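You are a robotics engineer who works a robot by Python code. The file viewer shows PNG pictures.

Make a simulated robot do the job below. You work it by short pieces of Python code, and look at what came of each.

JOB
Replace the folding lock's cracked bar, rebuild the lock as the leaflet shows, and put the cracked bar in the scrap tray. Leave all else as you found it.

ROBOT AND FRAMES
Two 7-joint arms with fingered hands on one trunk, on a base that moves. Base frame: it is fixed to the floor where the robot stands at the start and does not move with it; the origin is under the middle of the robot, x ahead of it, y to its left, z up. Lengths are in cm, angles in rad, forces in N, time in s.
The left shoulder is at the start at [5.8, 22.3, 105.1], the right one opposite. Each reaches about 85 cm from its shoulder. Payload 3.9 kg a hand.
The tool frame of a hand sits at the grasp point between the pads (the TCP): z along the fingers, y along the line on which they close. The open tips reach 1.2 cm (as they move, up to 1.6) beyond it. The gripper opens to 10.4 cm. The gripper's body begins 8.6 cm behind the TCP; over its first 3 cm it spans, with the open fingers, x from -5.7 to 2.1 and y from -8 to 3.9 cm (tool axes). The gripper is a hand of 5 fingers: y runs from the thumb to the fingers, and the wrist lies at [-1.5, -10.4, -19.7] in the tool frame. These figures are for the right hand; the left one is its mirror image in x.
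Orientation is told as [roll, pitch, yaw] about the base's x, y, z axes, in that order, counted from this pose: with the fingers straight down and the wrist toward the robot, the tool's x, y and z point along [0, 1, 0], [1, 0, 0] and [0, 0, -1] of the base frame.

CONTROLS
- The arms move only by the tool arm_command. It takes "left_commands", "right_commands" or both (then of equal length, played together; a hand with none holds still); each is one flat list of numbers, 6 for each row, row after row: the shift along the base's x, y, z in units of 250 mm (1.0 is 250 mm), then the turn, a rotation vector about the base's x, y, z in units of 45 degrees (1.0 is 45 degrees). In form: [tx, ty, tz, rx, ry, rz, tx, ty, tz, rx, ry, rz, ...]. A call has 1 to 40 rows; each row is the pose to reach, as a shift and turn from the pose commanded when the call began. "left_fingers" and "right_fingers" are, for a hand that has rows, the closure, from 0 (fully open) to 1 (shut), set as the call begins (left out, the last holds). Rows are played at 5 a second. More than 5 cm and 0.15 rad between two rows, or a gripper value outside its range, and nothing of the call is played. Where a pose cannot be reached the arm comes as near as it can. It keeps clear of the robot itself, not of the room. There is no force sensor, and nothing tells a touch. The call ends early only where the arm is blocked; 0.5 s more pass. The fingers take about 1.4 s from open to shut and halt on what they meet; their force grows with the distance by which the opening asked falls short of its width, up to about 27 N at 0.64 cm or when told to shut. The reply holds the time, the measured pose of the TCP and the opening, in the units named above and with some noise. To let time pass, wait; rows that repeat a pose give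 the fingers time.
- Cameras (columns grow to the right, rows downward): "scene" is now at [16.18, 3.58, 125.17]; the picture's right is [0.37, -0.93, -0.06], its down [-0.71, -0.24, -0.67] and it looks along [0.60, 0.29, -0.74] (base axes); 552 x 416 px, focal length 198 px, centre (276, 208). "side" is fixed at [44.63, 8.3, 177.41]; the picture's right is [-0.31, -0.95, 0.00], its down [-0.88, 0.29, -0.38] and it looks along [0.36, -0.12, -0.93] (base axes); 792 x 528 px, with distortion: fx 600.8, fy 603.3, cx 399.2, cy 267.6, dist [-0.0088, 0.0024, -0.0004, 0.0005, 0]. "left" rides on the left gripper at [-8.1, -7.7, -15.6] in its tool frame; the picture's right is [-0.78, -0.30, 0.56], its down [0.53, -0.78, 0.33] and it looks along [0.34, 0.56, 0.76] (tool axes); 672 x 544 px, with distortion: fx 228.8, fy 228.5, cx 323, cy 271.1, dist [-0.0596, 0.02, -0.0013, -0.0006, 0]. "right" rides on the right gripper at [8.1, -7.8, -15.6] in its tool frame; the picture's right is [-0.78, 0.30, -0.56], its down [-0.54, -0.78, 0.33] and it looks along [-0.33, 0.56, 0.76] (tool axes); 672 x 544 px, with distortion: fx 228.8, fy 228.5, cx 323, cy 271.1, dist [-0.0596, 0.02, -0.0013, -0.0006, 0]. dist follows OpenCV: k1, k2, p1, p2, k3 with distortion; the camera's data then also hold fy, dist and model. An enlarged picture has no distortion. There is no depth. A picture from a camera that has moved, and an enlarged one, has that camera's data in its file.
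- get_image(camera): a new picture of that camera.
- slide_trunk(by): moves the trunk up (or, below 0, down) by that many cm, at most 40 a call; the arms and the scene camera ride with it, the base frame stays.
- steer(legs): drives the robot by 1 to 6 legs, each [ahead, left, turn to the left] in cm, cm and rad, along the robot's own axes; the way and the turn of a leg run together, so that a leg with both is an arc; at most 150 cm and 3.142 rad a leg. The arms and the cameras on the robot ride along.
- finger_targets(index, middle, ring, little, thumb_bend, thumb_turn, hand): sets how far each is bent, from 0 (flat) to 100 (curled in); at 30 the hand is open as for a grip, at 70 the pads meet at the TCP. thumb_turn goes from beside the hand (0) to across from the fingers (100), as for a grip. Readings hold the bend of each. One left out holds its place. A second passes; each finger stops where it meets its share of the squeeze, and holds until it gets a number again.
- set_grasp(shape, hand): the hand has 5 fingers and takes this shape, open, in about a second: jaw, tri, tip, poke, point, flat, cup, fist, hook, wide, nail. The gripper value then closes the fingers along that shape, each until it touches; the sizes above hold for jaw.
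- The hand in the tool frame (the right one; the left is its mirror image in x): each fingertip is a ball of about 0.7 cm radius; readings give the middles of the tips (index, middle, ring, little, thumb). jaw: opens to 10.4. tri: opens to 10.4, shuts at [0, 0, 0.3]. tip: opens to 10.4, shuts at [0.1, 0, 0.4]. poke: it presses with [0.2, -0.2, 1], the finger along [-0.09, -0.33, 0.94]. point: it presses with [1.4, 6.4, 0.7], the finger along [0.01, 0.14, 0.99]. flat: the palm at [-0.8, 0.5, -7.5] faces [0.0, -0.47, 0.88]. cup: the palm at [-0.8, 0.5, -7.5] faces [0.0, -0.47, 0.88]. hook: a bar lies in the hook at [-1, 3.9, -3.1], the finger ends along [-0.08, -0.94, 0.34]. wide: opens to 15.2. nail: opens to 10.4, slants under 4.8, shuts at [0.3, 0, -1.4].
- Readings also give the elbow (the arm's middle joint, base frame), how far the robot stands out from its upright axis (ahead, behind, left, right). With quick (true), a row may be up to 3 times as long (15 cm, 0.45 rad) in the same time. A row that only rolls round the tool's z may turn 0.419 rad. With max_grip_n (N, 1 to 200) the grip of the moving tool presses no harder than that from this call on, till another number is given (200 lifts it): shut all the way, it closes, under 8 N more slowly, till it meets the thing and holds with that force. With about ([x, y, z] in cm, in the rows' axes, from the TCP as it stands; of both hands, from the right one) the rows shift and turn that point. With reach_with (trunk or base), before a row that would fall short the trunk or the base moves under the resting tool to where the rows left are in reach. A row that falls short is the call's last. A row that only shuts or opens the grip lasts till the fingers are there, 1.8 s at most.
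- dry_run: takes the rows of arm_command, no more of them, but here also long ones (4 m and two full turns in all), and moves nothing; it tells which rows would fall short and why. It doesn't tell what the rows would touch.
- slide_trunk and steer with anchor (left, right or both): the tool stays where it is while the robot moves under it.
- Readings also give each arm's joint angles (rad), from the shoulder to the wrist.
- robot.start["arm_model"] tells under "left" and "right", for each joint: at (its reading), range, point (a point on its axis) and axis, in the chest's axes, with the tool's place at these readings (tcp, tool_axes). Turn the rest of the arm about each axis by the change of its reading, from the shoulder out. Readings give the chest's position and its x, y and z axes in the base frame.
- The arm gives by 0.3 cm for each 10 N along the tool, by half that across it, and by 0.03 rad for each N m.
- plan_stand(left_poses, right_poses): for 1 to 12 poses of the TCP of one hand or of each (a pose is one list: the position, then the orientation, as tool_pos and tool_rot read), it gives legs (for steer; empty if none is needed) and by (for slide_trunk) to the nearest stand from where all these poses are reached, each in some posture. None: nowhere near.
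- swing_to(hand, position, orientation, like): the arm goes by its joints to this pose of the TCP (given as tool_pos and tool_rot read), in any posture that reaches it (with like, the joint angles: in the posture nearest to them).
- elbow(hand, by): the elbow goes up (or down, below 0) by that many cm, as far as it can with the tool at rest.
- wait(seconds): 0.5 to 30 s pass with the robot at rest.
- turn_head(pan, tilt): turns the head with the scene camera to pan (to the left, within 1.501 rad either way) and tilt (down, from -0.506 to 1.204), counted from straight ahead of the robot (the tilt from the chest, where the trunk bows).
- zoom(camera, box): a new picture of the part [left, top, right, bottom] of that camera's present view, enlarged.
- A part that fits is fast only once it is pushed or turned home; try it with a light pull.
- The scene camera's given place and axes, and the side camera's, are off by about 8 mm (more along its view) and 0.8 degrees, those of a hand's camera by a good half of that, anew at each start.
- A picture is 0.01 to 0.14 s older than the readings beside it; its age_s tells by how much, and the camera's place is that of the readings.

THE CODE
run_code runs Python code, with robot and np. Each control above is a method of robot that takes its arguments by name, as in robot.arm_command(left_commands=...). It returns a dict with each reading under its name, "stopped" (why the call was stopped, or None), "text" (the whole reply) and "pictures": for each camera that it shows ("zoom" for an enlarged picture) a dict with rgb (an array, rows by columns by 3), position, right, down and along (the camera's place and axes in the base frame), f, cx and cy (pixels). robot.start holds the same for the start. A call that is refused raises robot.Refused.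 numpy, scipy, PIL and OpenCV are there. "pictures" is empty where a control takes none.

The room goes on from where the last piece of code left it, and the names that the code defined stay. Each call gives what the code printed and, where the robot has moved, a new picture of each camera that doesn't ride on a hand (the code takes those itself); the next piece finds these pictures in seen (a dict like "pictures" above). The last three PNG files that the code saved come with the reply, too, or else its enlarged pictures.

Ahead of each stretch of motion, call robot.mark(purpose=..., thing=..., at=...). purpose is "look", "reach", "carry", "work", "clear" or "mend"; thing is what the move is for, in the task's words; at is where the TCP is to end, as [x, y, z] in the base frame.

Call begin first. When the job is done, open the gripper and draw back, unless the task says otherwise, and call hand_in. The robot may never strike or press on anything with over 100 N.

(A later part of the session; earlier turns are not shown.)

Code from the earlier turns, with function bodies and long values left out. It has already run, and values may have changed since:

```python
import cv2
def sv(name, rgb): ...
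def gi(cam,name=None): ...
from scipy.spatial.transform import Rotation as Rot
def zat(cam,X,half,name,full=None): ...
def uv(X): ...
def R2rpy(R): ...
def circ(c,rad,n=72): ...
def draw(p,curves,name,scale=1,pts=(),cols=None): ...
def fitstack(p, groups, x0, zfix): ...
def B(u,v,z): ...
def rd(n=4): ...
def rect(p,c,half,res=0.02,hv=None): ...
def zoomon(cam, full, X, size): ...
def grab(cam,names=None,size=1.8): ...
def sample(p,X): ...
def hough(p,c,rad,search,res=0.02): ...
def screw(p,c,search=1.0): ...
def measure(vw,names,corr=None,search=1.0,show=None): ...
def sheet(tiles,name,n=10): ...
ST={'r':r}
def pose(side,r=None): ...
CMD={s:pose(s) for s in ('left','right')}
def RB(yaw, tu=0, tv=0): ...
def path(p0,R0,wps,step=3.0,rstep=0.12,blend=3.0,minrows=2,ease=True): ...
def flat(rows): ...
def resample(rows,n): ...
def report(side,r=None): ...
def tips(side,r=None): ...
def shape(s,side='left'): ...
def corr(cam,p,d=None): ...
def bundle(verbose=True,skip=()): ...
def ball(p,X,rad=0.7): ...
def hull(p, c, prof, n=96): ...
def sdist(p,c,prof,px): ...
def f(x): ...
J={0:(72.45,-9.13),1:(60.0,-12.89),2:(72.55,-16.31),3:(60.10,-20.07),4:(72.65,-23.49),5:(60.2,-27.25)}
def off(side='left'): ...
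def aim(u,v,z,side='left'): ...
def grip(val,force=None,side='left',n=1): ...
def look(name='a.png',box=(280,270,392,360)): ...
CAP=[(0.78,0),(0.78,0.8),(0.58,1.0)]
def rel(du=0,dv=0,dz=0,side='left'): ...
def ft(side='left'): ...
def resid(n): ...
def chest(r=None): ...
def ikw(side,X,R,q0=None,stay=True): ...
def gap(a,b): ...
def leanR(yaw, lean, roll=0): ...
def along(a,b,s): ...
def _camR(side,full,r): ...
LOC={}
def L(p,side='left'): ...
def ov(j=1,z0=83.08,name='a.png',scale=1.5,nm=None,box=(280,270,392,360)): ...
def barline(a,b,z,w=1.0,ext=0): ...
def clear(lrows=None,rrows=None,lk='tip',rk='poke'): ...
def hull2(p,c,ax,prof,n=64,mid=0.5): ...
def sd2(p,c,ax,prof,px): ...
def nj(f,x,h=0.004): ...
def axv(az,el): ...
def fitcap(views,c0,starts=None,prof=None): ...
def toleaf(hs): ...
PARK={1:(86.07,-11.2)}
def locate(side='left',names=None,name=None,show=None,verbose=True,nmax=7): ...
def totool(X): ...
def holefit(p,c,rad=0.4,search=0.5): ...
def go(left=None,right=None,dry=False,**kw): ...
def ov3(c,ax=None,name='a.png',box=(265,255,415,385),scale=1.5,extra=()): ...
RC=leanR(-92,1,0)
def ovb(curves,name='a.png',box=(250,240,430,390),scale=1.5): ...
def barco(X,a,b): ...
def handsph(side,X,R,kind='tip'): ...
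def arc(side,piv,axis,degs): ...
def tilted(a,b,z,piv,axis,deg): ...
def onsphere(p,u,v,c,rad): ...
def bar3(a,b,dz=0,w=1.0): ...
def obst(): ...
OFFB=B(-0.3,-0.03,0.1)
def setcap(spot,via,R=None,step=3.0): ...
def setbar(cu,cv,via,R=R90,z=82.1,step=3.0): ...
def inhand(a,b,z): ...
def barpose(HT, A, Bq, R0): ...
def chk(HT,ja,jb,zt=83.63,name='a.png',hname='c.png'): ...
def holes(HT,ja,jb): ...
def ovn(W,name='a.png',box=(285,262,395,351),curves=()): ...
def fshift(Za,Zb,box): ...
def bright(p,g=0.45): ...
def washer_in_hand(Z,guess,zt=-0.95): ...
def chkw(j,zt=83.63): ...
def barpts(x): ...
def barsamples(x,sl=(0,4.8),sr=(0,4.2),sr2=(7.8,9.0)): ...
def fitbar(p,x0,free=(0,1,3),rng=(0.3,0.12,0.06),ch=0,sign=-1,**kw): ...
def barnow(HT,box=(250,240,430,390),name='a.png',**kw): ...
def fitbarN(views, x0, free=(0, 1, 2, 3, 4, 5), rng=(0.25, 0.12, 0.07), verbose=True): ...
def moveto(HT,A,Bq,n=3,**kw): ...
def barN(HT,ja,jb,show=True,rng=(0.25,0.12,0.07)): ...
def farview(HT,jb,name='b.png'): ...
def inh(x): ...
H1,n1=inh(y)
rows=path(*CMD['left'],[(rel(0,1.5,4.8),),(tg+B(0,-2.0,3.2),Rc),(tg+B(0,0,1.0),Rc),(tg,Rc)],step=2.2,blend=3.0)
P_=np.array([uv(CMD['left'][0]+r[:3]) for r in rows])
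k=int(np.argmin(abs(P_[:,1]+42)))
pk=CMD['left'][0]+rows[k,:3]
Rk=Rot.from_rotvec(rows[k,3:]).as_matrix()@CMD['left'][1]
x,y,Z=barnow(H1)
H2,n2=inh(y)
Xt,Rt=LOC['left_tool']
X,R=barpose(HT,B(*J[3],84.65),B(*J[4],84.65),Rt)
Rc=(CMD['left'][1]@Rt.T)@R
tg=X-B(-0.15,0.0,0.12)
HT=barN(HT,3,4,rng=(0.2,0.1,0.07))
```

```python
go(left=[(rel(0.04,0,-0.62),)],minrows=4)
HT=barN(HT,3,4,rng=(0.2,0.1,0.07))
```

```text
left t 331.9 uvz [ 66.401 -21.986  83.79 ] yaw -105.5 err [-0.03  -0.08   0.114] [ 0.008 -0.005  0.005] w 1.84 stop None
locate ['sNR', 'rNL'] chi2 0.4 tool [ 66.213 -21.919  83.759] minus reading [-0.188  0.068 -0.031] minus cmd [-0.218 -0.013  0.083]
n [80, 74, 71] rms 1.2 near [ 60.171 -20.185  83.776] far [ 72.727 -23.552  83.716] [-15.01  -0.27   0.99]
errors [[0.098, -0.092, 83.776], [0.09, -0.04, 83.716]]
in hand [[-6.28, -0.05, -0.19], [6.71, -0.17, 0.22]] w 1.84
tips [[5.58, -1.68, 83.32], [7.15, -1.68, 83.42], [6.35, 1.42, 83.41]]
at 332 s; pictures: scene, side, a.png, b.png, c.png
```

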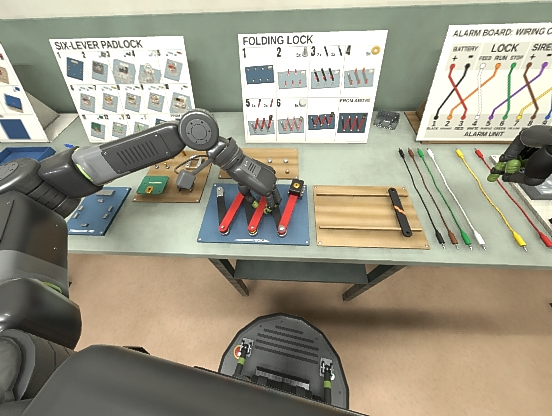

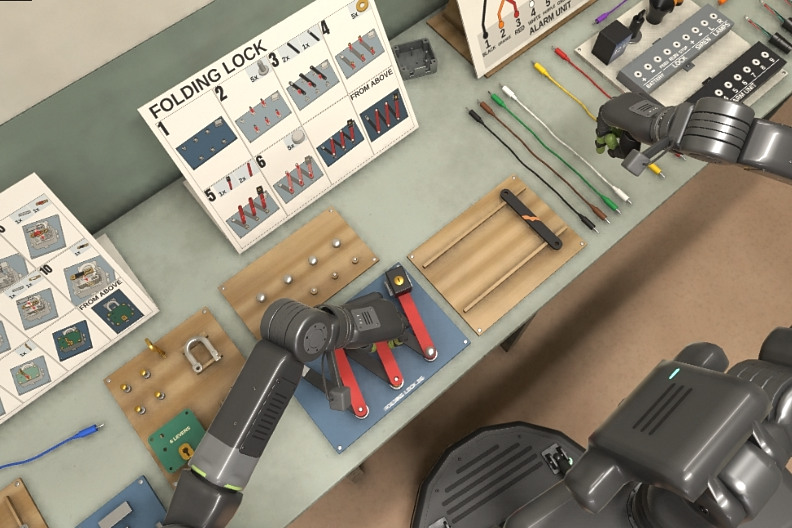

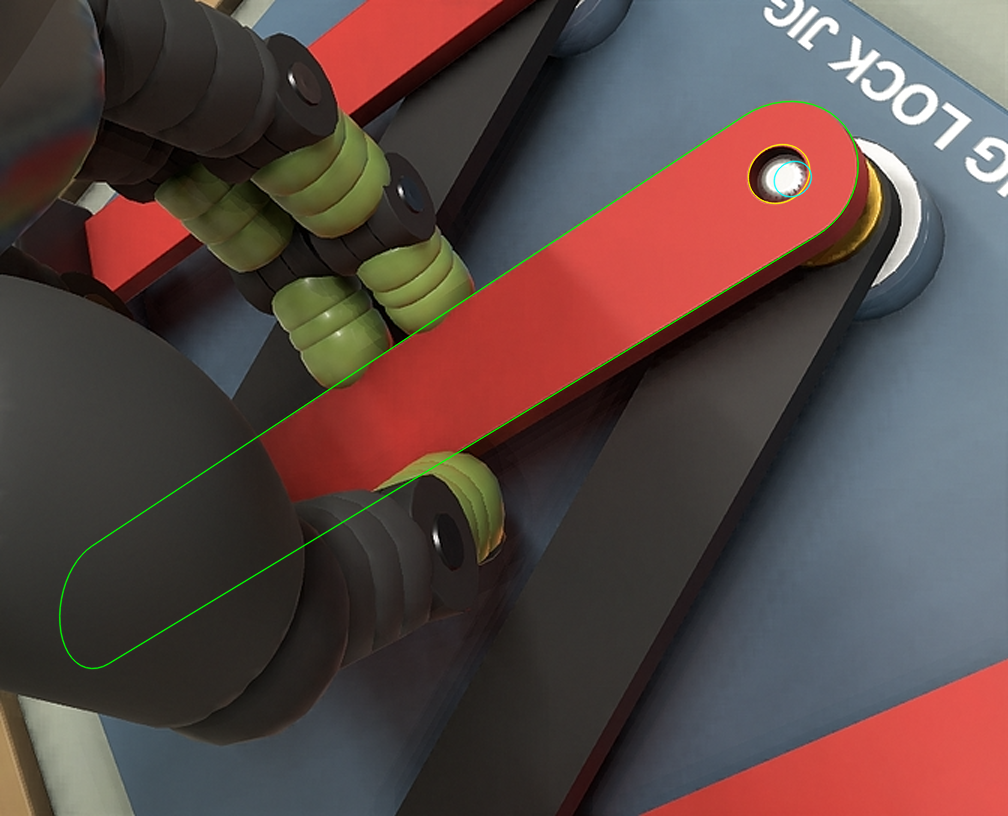

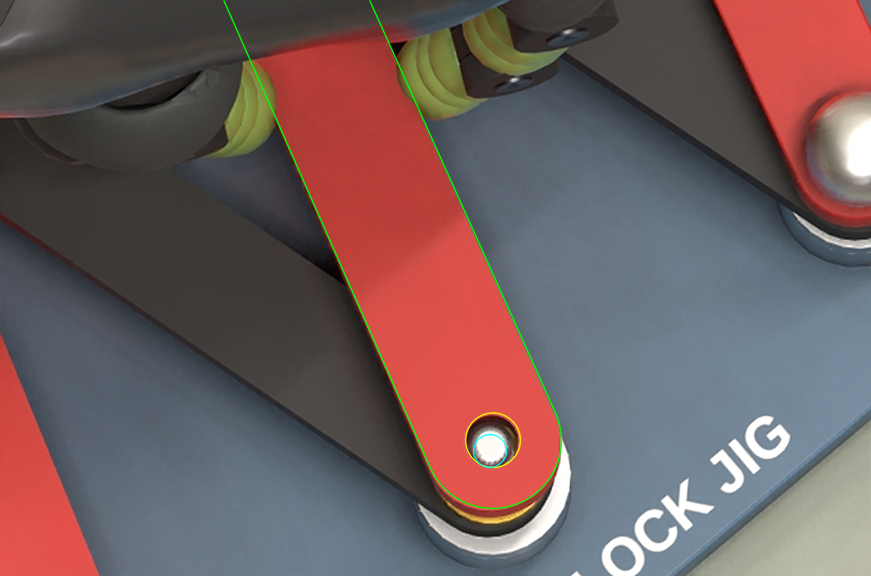

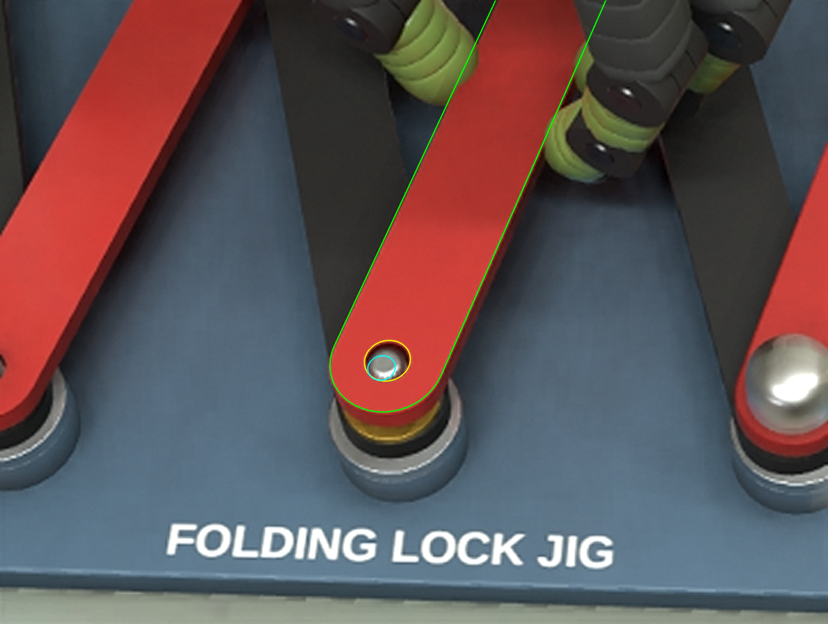

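```python
go(left=[(rel(-0.05,0.07,-0.64),)],minrows=3)
HT=barN(HT,3,4,rng=(0.2,0.1,0.07))
```

```text
left t 332.8 uvz [ 66.102 -21.872  83.33 ] yaw -105.6 err [-0.279 -0.036  0.294] [ 0.008 -0.005  0.003] w 1.83 stop None
locate ['sNR', 'rNL'] chi2 0.5 tool [ 66.124 -21.911  83.124] minus reading [ 0.022 -0.039 -0.206] minus cmd [-0.257 -0.075  0.088]
n [73, 74, 66] rms 1.62 near [ 60.098 -20.134  83.246] far [ 72.656 -23.494  83.27 ] [-14.98   0.11   1.51]
errors [[0.015, -0.062, 83.246], [0.007, -0.002, 83.27]]
in hand [[-6.28, -0.1, -0.31], [6.72, -0.22, 0.04]] w 1.83
tips [[5.49, -1.7, 82.68], [7.09, -1.74, 82.84], [6.26, 1.4, 82.78]]
at 333 s; pictures: scene, side, a.png, b.png, c.png
```

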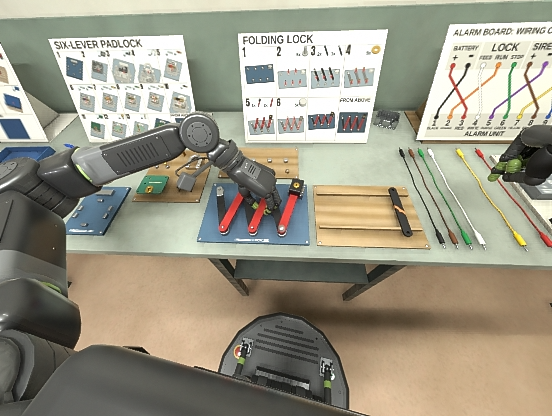

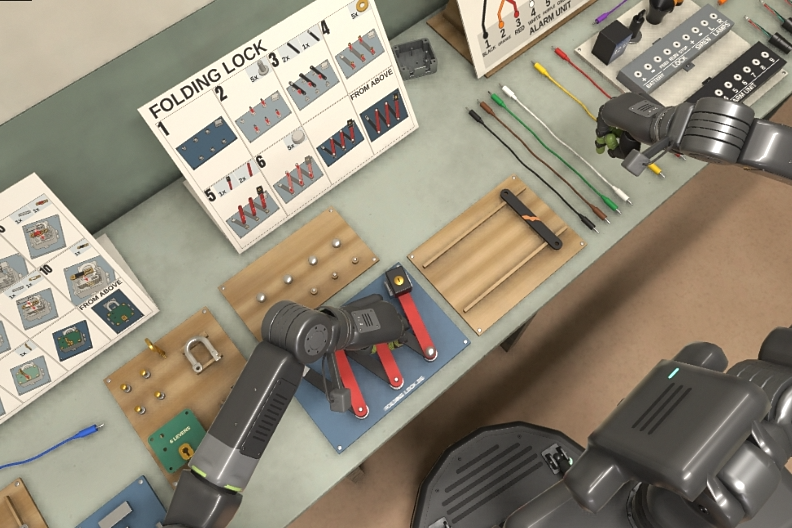

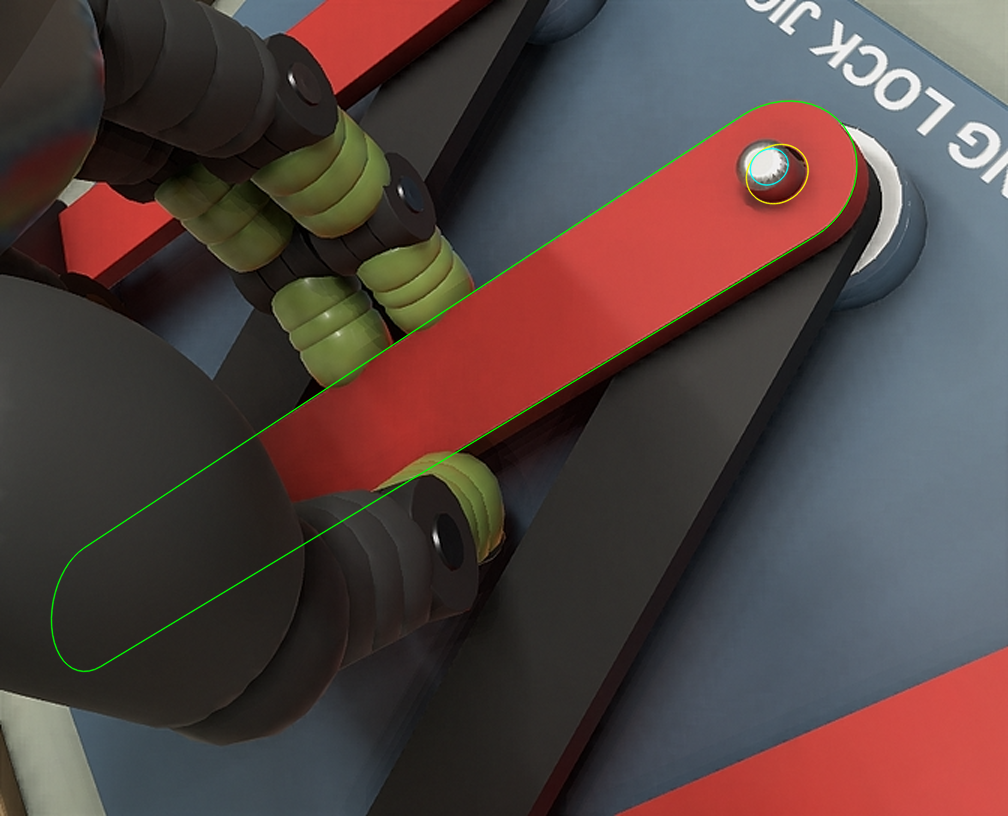

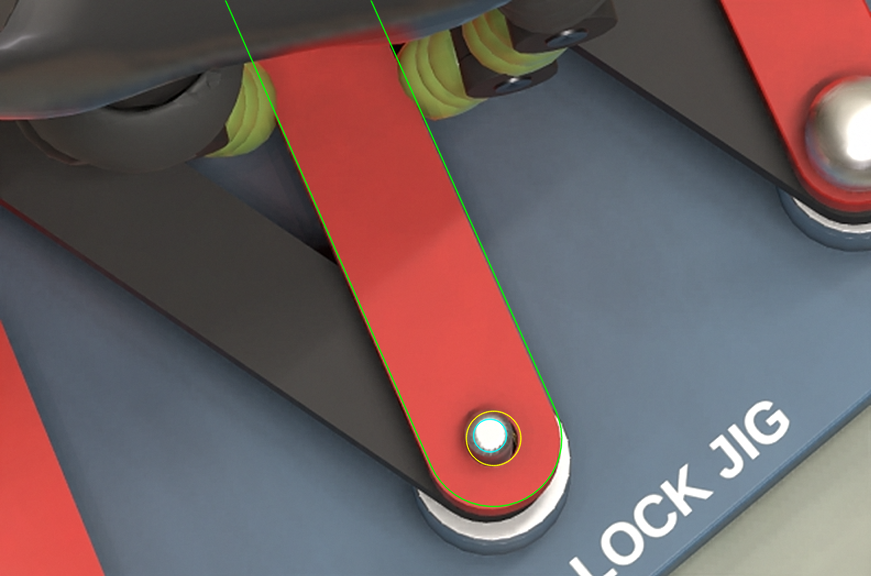

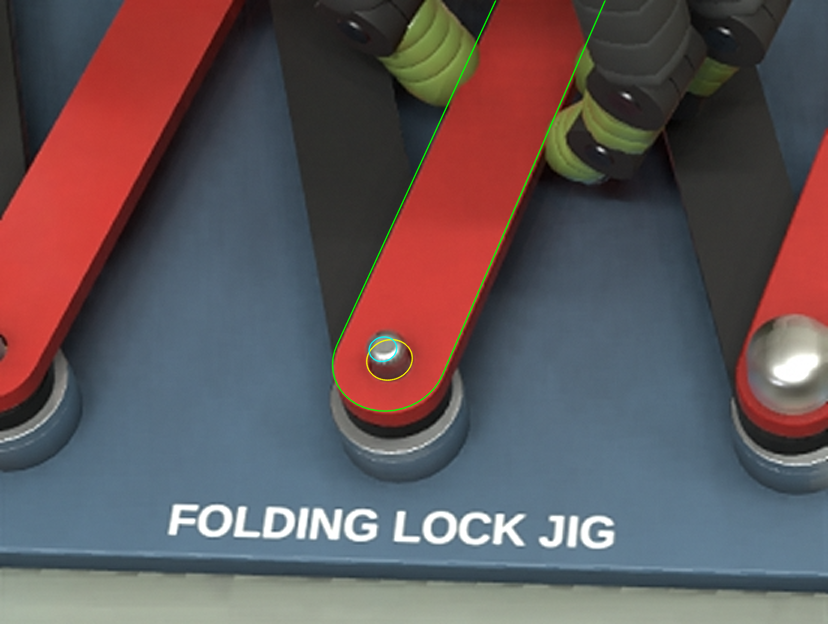

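```python
robot.mark(purpose='clear',thing='red bar 2',at=[float(v) for v in rel(0,0,2)])
go(left=[(rel(0,0,0.12),)],minrows=2,lf=0.76,grip=3)
def caphover(k,dz=1.5,R=None):
    R=RC if R is None else R
    return B(PARK[k][0],PARK[k][1]+0.08,81.72+dz)-OFFB
tg=caphover(4)
robot.mark(purpose='reach',thing='cap 4 on the parts board',at=[float(v) for v in B(*PARK[4],81.72)])
rows=path(*CMD['left'],[(rel(0.5,0.2,4.2),),(B(78,-22.5,87.4),RC),(tg+B(-0.8,0,3.0),RC),(tg,RC)],step=3.0,blend=3.0)
print(np.array([uv(CMD['left'][0]+r[:3]) for r in rows]).round(2))
go(left=rows,lf=0.72)
print(CAP)
Z=ov3(B(*PARK[4],80.55))
```

```text
left t 334.1 uvz [ 66.288 -21.836  83.34 ] yaw -105.5 err [-0.094  0.001  0.184] [ 0.008 -0.005  0.005] w 2.46 stop None
[[ 66.48 -21.8   84.02]
 [ 66.85 -21.71  86.05]
 [ 69.25 -21.82  87.35]
 [ 72.13 -22.04  87.38]
 [ 75.02 -22.27  87.39]
 [ 77.84 -22.81  87.3 ]
 [ 80.43 -24.04  86.99]
 [ 82.85 -25.56  86.58]
 [ 85.2  -26.96  85.71]
 [ 86.13 -27.26  83.96]
 [ 86.35 -27.26  83.12]]
left t 336.7 uvz [ 86.166 -27.227  83.21 ] yaw -91.8 err [-0.184  0.033  0.09 ] [ 0.002 -0.004  0.004] w 3.07 stop None
[(0.78, 0), (0.78, 0.8), (0.58, 1.0)]
locate ['bNR', 'sFR', 'rFL'] chi2 3.0 tool [ 86.127 -27.193  83.111] minus reading [-0.039  0.035 -0.099] minus cmd [-0.223  0.067 -0.009]
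index [ 85.102 -29.227  82.733] middle [ 86.826 -29.433  82.728] thumb [ 86.261 -24.88   82.813]
at 337 s; pictures: scene, side, a.png
```

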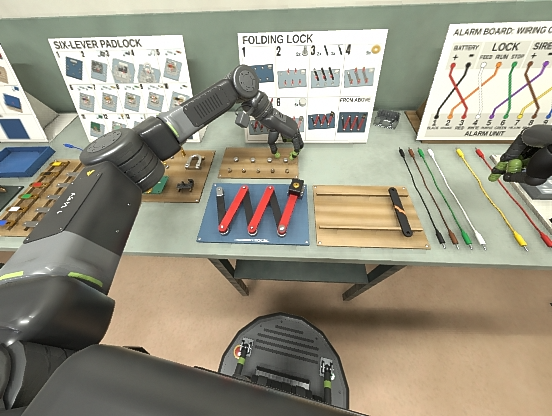

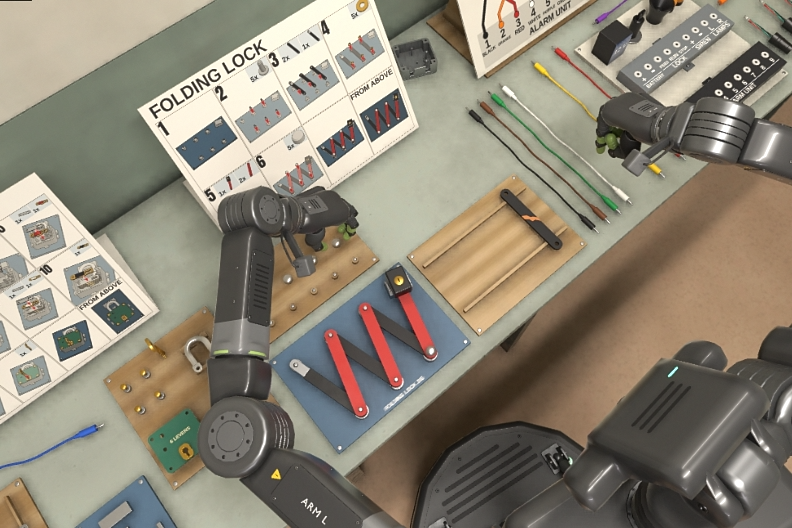

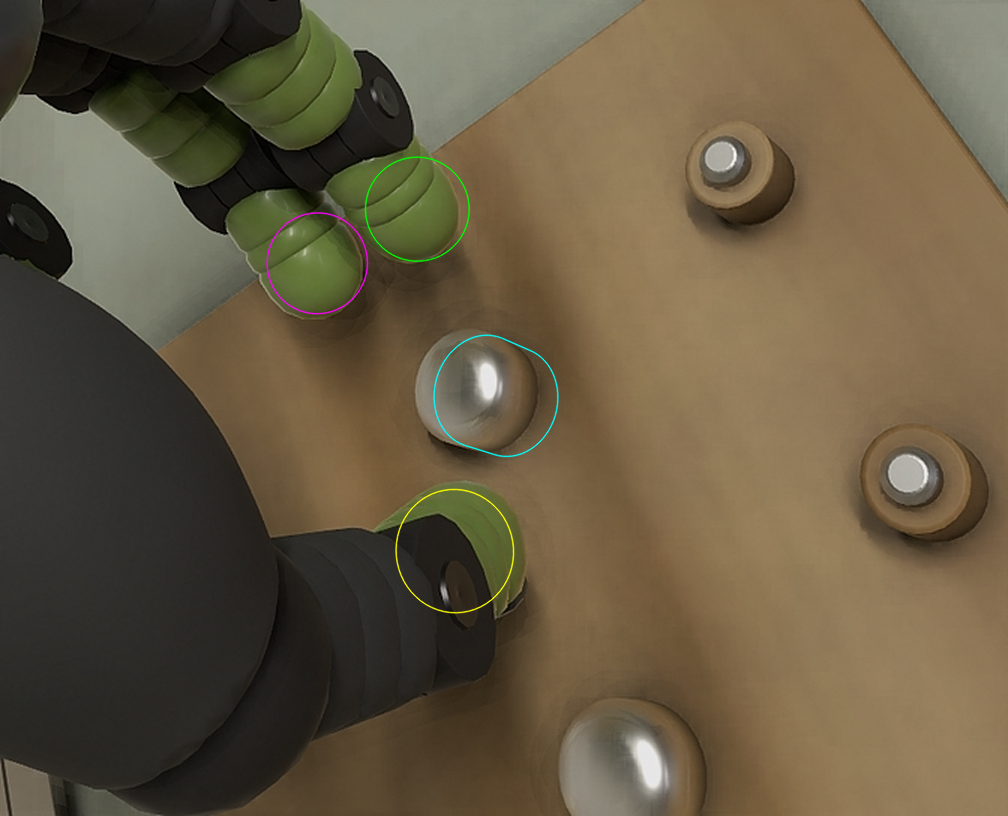

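```python
Z=ov3(B(*PARK[4],81.1))
S=gi('side'); Zs=zat('side',B(66.3,-19.5,83),90,'b.png',S); sv('b.png',cv2.resize(Zs['rgb'],None,fx=1.4,fy=1.4,interpolation=cv2.INTER_CUBIC))
Hf=gi('scene'); Zh=zat('scene',B(65.3,-19.5,83),62,'c.png',Hf); sv('c.png',cv2.resize(Zh['rgb'],None,fx=2,fy=2,interpolation=cv2.INTER_CUBIC))
```

```text
locate ['bNR', 'sFR', 'rFL'] chi2 2.9 tool [ 86.127 -27.193  83.112] minus reading [-0.039  0.035 -0.098] minus cmd [-0.223  0.067 -0.008]
index [ 85.102 -29.227  82.734] middle [ 86.826 -29.433  82.729] thumb [ 86.261 -24.88   82.814]
at 337 s; pictures: a.png, b.png, c.png
```

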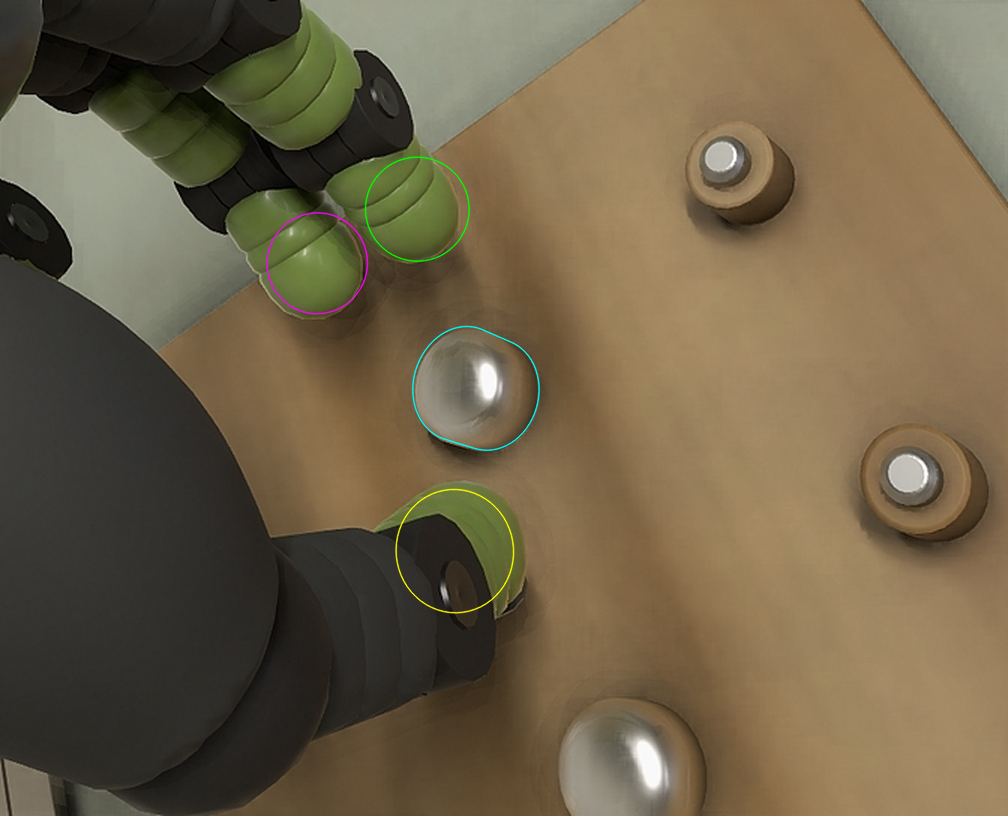

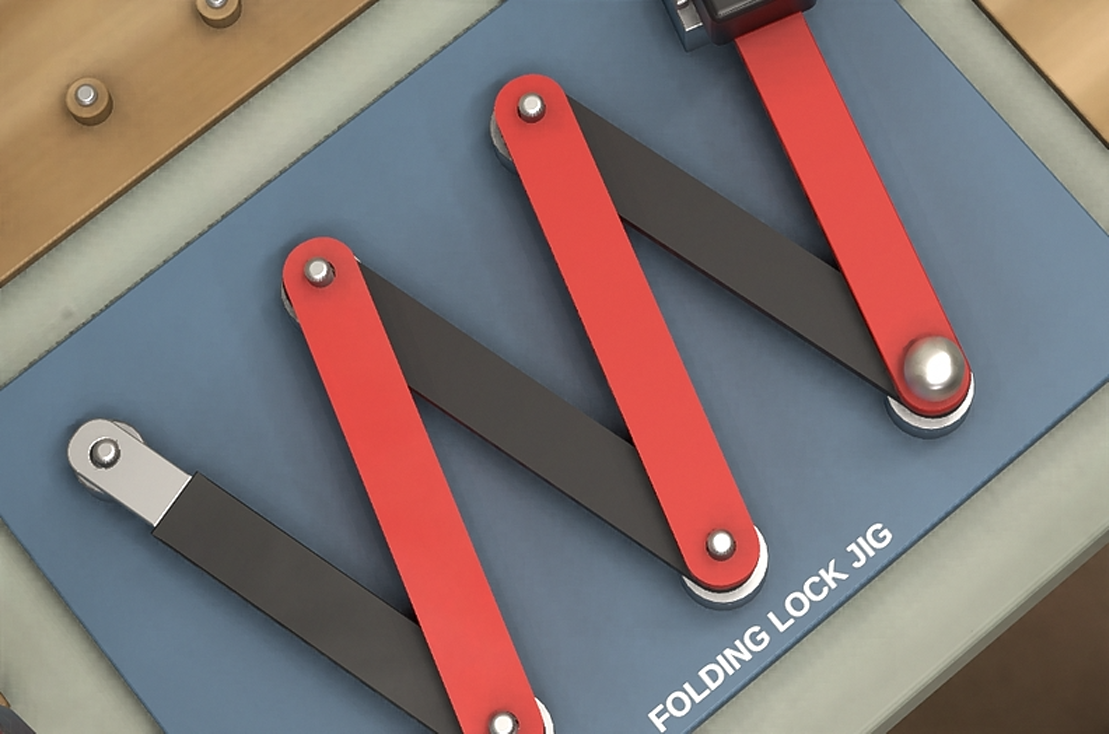

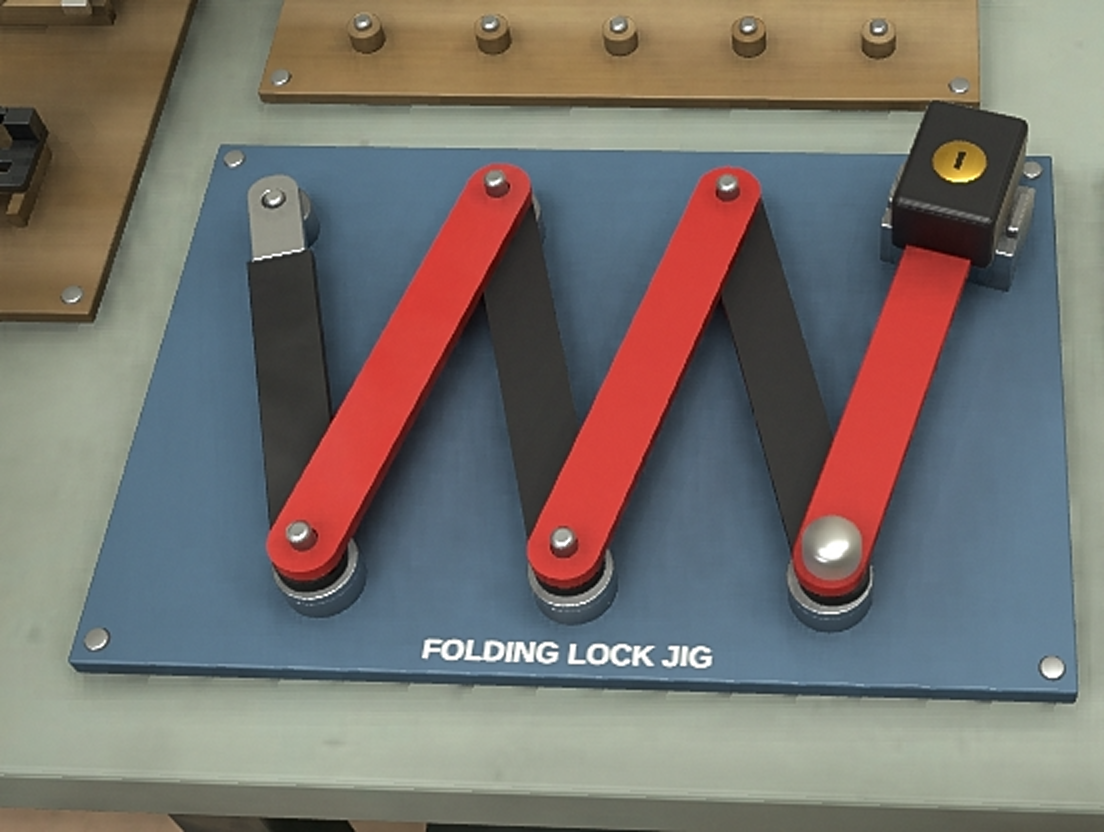

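```python
def tocap(k,z=81.74):
    Xt,Rt=LOC['left_tool']; t=B(PARK[k][0],PARK[k][1]+0.08,z); return CMD['left'][0]+(t-Xt)
go(left=[(tocap(4),)],minrows=3)
Xt,Rt=locate()
go(left=[(rel(),)],minrows=3,lf=0.93,grip=3)
Z=ov3(B(*PARK[4],81.1)); print(ST['r']['left_fingertips'])
```

```text
left t 337.7 uvz [ 86.094 -27.414  81.9  ] yaw -91.8 err [-0.179 -0.057  0.152] [ 0.002 -0.004  0.004] w 3.07 stop None
locate ['bNR', 'sFR', 'rFL'] chi2 1.5 tool [ 86.036 -27.313  81.862] minus reading [-0.058  0.101 -0.038] minus cmd [-0.237  0.044  0.114]
left t 339.6 uvz [ 86.135 -27.419  81.89 ] yaw -91.8 err [-0.138 -0.062  0.142] [ 0.002 -0.004  0.004] w 0.96 stop None
locate ['bNR', 'sFR', 'rFL'] chi2 1.5 tool [ 86.03  -27.31   81.923] minus reading [-0.104  0.109  0.033] minus cmd [-0.243  0.048  0.175]
index [ 85.183 -28.178  81.616] middle [ 86.729 -28.34   81.553] thumb [ 86.103 -26.015  81.71 ]
[[-0.82, 0.89, 0.32], [0.73, 1.0, 0.39], [2.59, -0.55, -6.05], [3.68, -0.67, -6.66], [0.03, -1.3, 0.19]]
at 340 s; pictures: scene, side, a.png
```

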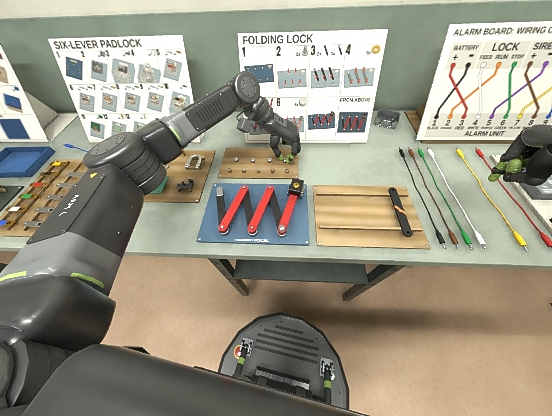

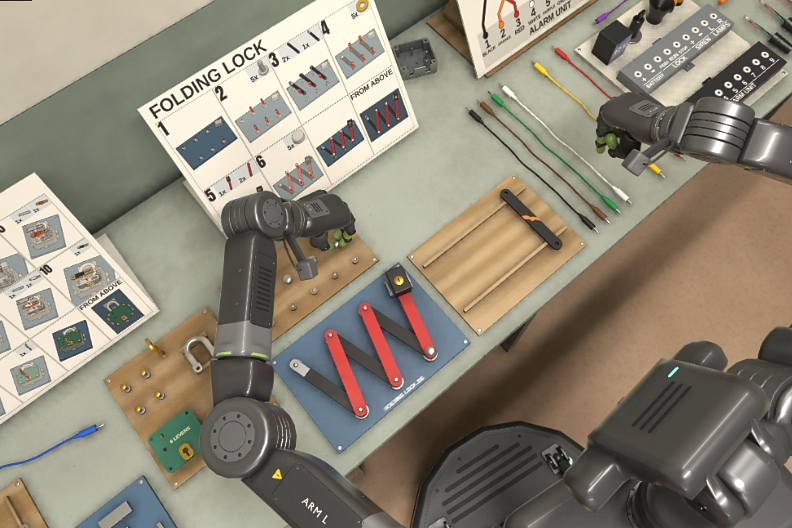

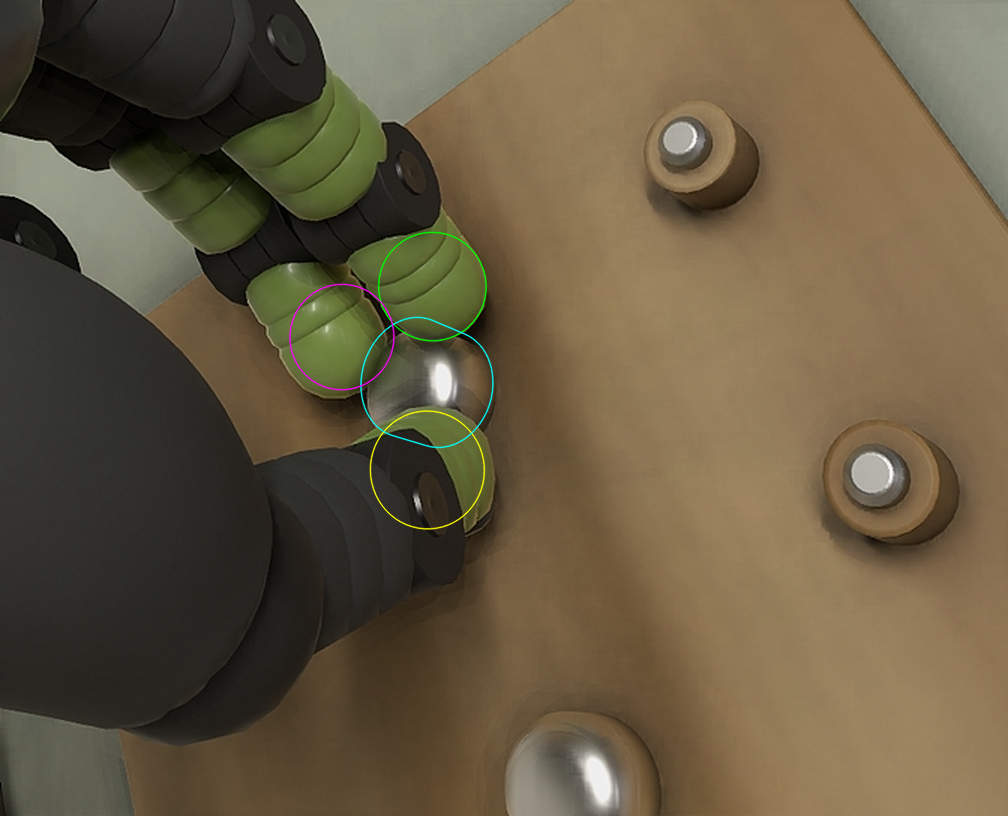

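```python
robot.mark(purpose='mend',thing='grip on cap 4, which was too high',at=[float(v) for v in B(*PARK[4],81.68)])
go(left=[(rel(),)],minrows=1,lf=0.77)
go(left=[(rel(0.02,0.05,-0.24),)],minrows=2)
Z=ov3(B(*PARK[4],81.1)); print(ST['r']['left_fingertips'])
```

```text
left t 341.1 uvz [ 86.203 -27.381  82.   ] yaw -91.8 err [-0.07  -0.024  0.252] [ 0.002 -0.004  0.004] w 2.58 stop None
left t 342.2 uvz [ 86.133 -27.451  81.84 ] yaw -91.8 err [-0.16  -0.143  0.332] [ 0.004 -0.003  0.004] w 2.37 stop None
locate ['bNR', 'sFR', 'rFL'] chi2 1.2 tool [ 86.021 -27.307  81.799] minus reading [-0.112  0.144 -0.041] minus cmd [-0.272  0.     0.291]
index [ 85.101 -29.226  81.377] middle [ 86.751 -29.227  81.441] thumb [ 86.11  -25.494  81.49 ]
[[-0.86, 1.94, 0.45], [0.79, 1.89, 0.39], [2.42, -0.68, -5.54], [3.57, -0.81, -6.16], [0.03, -1.82, 0.28]]
at 342 s; pictures: scene, side, a.png
```

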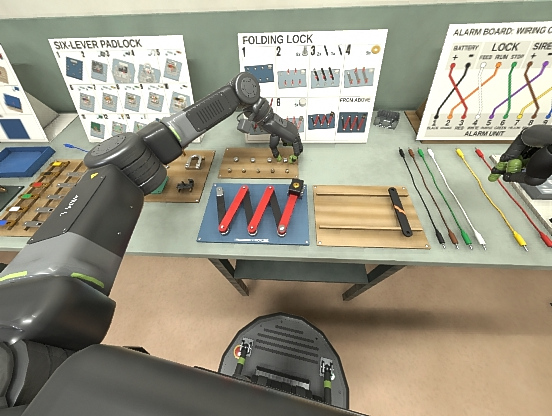

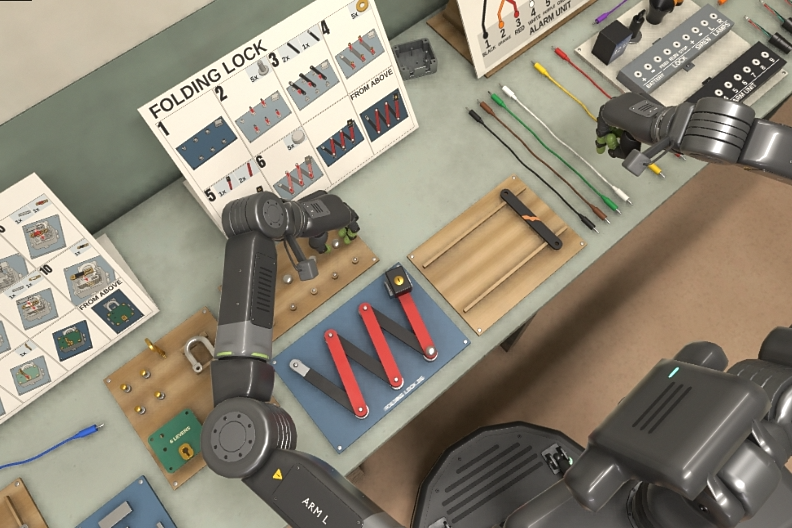

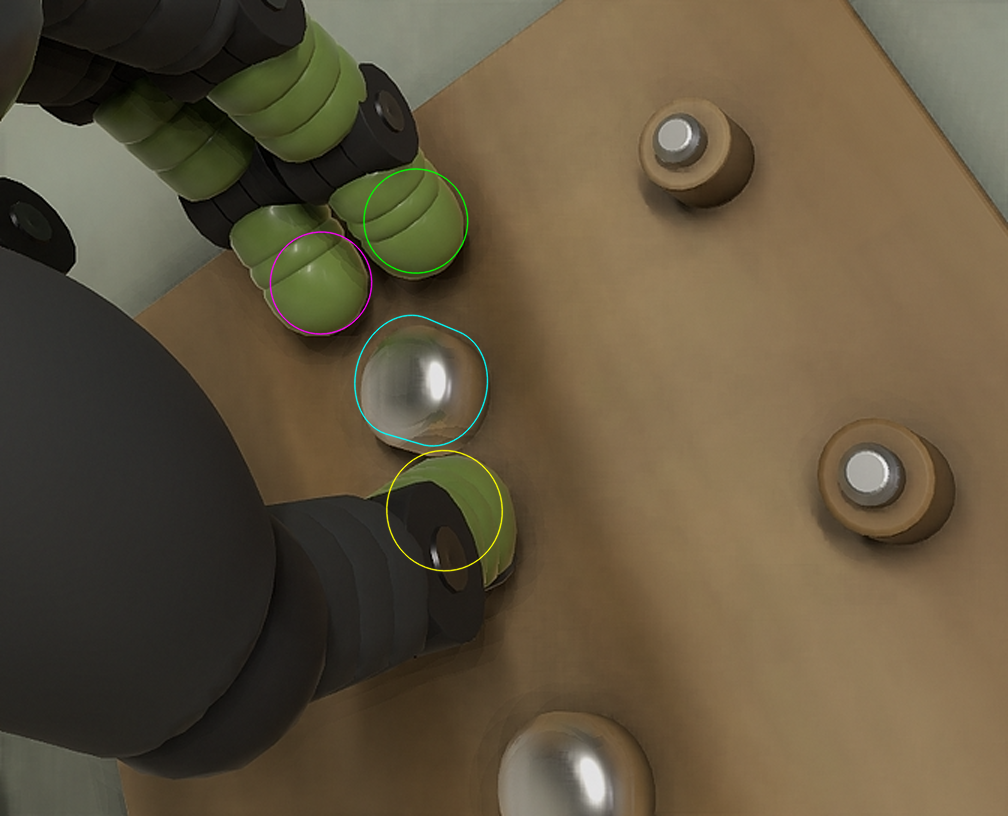

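```python
go(left=[(rel(0.0,0.05,-0.12),)],minrows=1)
Xt,Rt=locate()
if Xt[2]<81.78:
    go(left=[(rel(),)],minrows=1,lf=0.93,grip=3)
Z=ov3(B(86.04,-27.25,81.1)); print(ST['r']['left_fingertips'])
```

```text
left t 342.8 uvz [ 86.131 -27.428  81.81 ] yaw -91.8 err [-0.162 -0.171  0.422] [ 0.004 -0.003  0.004] w 2.43 stop None
locate ['bNR', 'sFR', 'rFL'] chi2 1.3 tool [ 86.039 -27.28   81.777] minus reading [-0.093  0.149 -0.033] minus cmd [-0.254 -0.022  0.388]
left t 344.1 uvz [ 86.154 -27.202  81.95 ] yaw -91.8 err [-0.139  0.056  0.562] [ 0.004 -0.003  0.004] w 0.91 stop None
locate ['bNR', 'sFR', 'rFL'] chi2 2.6 tool [ 86.051 -27.188  81.793] minus reading [-0.103  0.014 -0.157] minus cmd [-0.242  0.07   0.404]
index [ 85.077 -28.283  81.396] middle [ 86.89  -28.211  81.422] thumb [ 86.027 -25.781  81.461]
[[-0.94, 1.12, 0.41], [0.87, 0.99, 0.39], [2.5, -0.79, -5.63], [3.57, -0.81, -6.16], [-0.07, -1.41, 0.31]]
at 344 s; pictures: scene, side, a.png
```

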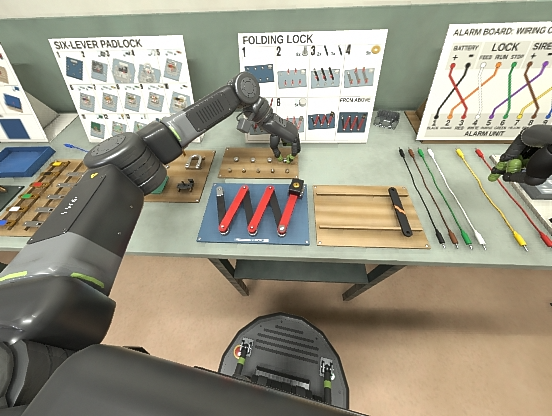

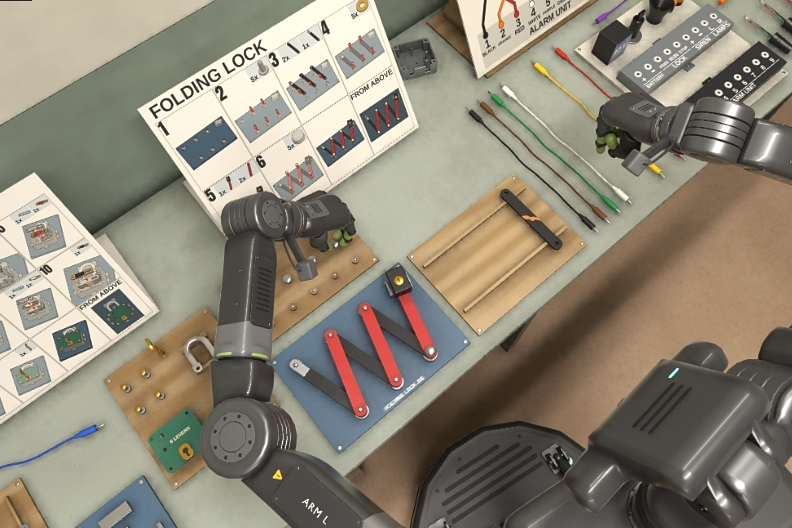

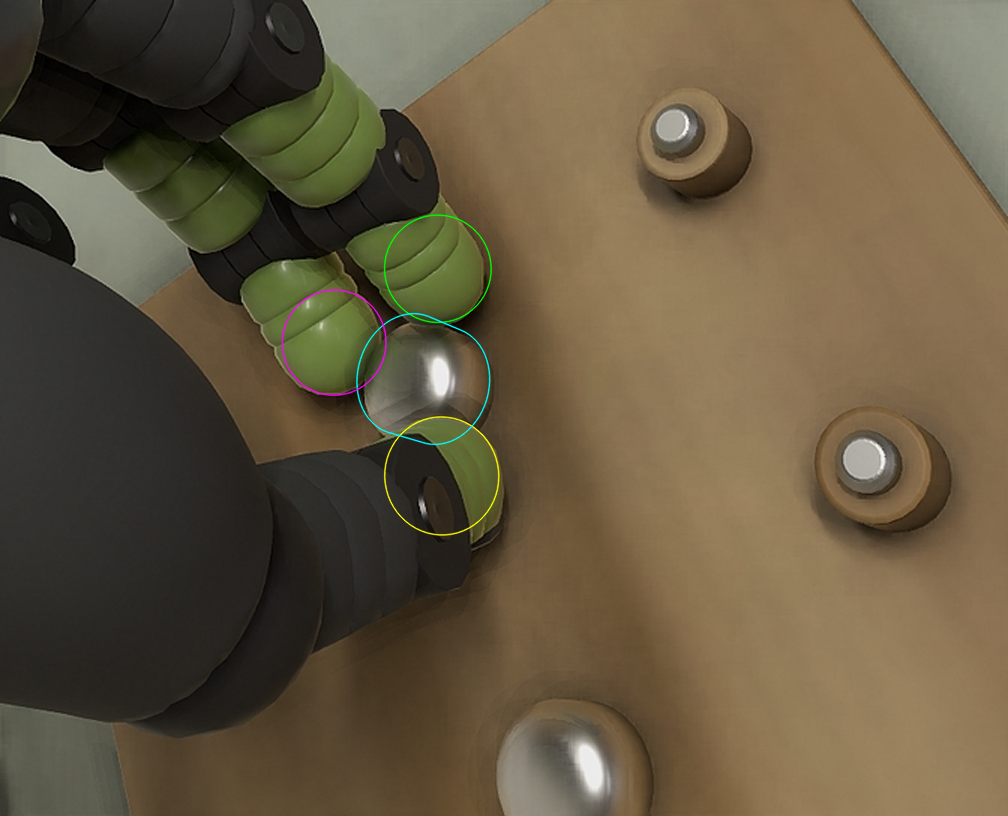

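```python
robot.mark(purpose='carry',thing='cap 4 onto its pin',at=[float(v) for v in B(*J[4],84.1)])
go(left=[(rel(0,0,1.6),)],minrows=4)
Xt,Rt=locate(); ct=np.array([-0.03,0.0,0.62]); Z=ov3(Xt+Rt@ct); print(ST['r']['left_fingertips'])
Hf=gi('scene'); Zh=zat('scene',Xt,16,'c.png',Hf); ph=corr('scene',Zh); draw(ph,[hull2(ph,Xt+Rt@ct,[0,0,1],CAP)],'c.png',1.4)
S=gi('side'); Zs=zat('side',Xt,22,'b.png',S); ps=corr('side',Zs); draw(ps,[hull2(ps,Xt+Rt@ct,[0,0,1],CAP)],'b.png',1.0)
```

```text
left t 345.4 uvz [ 86.175 -27.231  83.17 ] yaw -91.8 err [-0.118  0.026  0.182] [ 0.001 -0.002  0.004] w 0.58 stop None
locate ['bNR', 'sFR', 'rFL'] chi2 1.1 tool [ 86.024 -27.182  83.055] minus reading [-0.151  0.049 -0.115] minus cmd [-0.269  0.075  0.067]
locate ['bNR', 'sFR', 'rFL'] chi2 1.2 tool [ 86.024 -27.181  83.057] minus reading [-0.151  0.05  -0.113] minus cmd [-0.269  0.077  0.068]
index [ 85.188 -28.011  82.678] middle [ 86.863 -28.204  82.685] thumb [ 86.117 -25.878  82.755]
[[-0.81, 0.85, 0.39], [0.87, 0.99, 0.39], [2.46, -0.53, -5.86], [3.64, -0.7, -6.56], [0.05, -1.31, 0.28]]
at 345 s; pictures: scene, side, a.png, c.png, b.png
```

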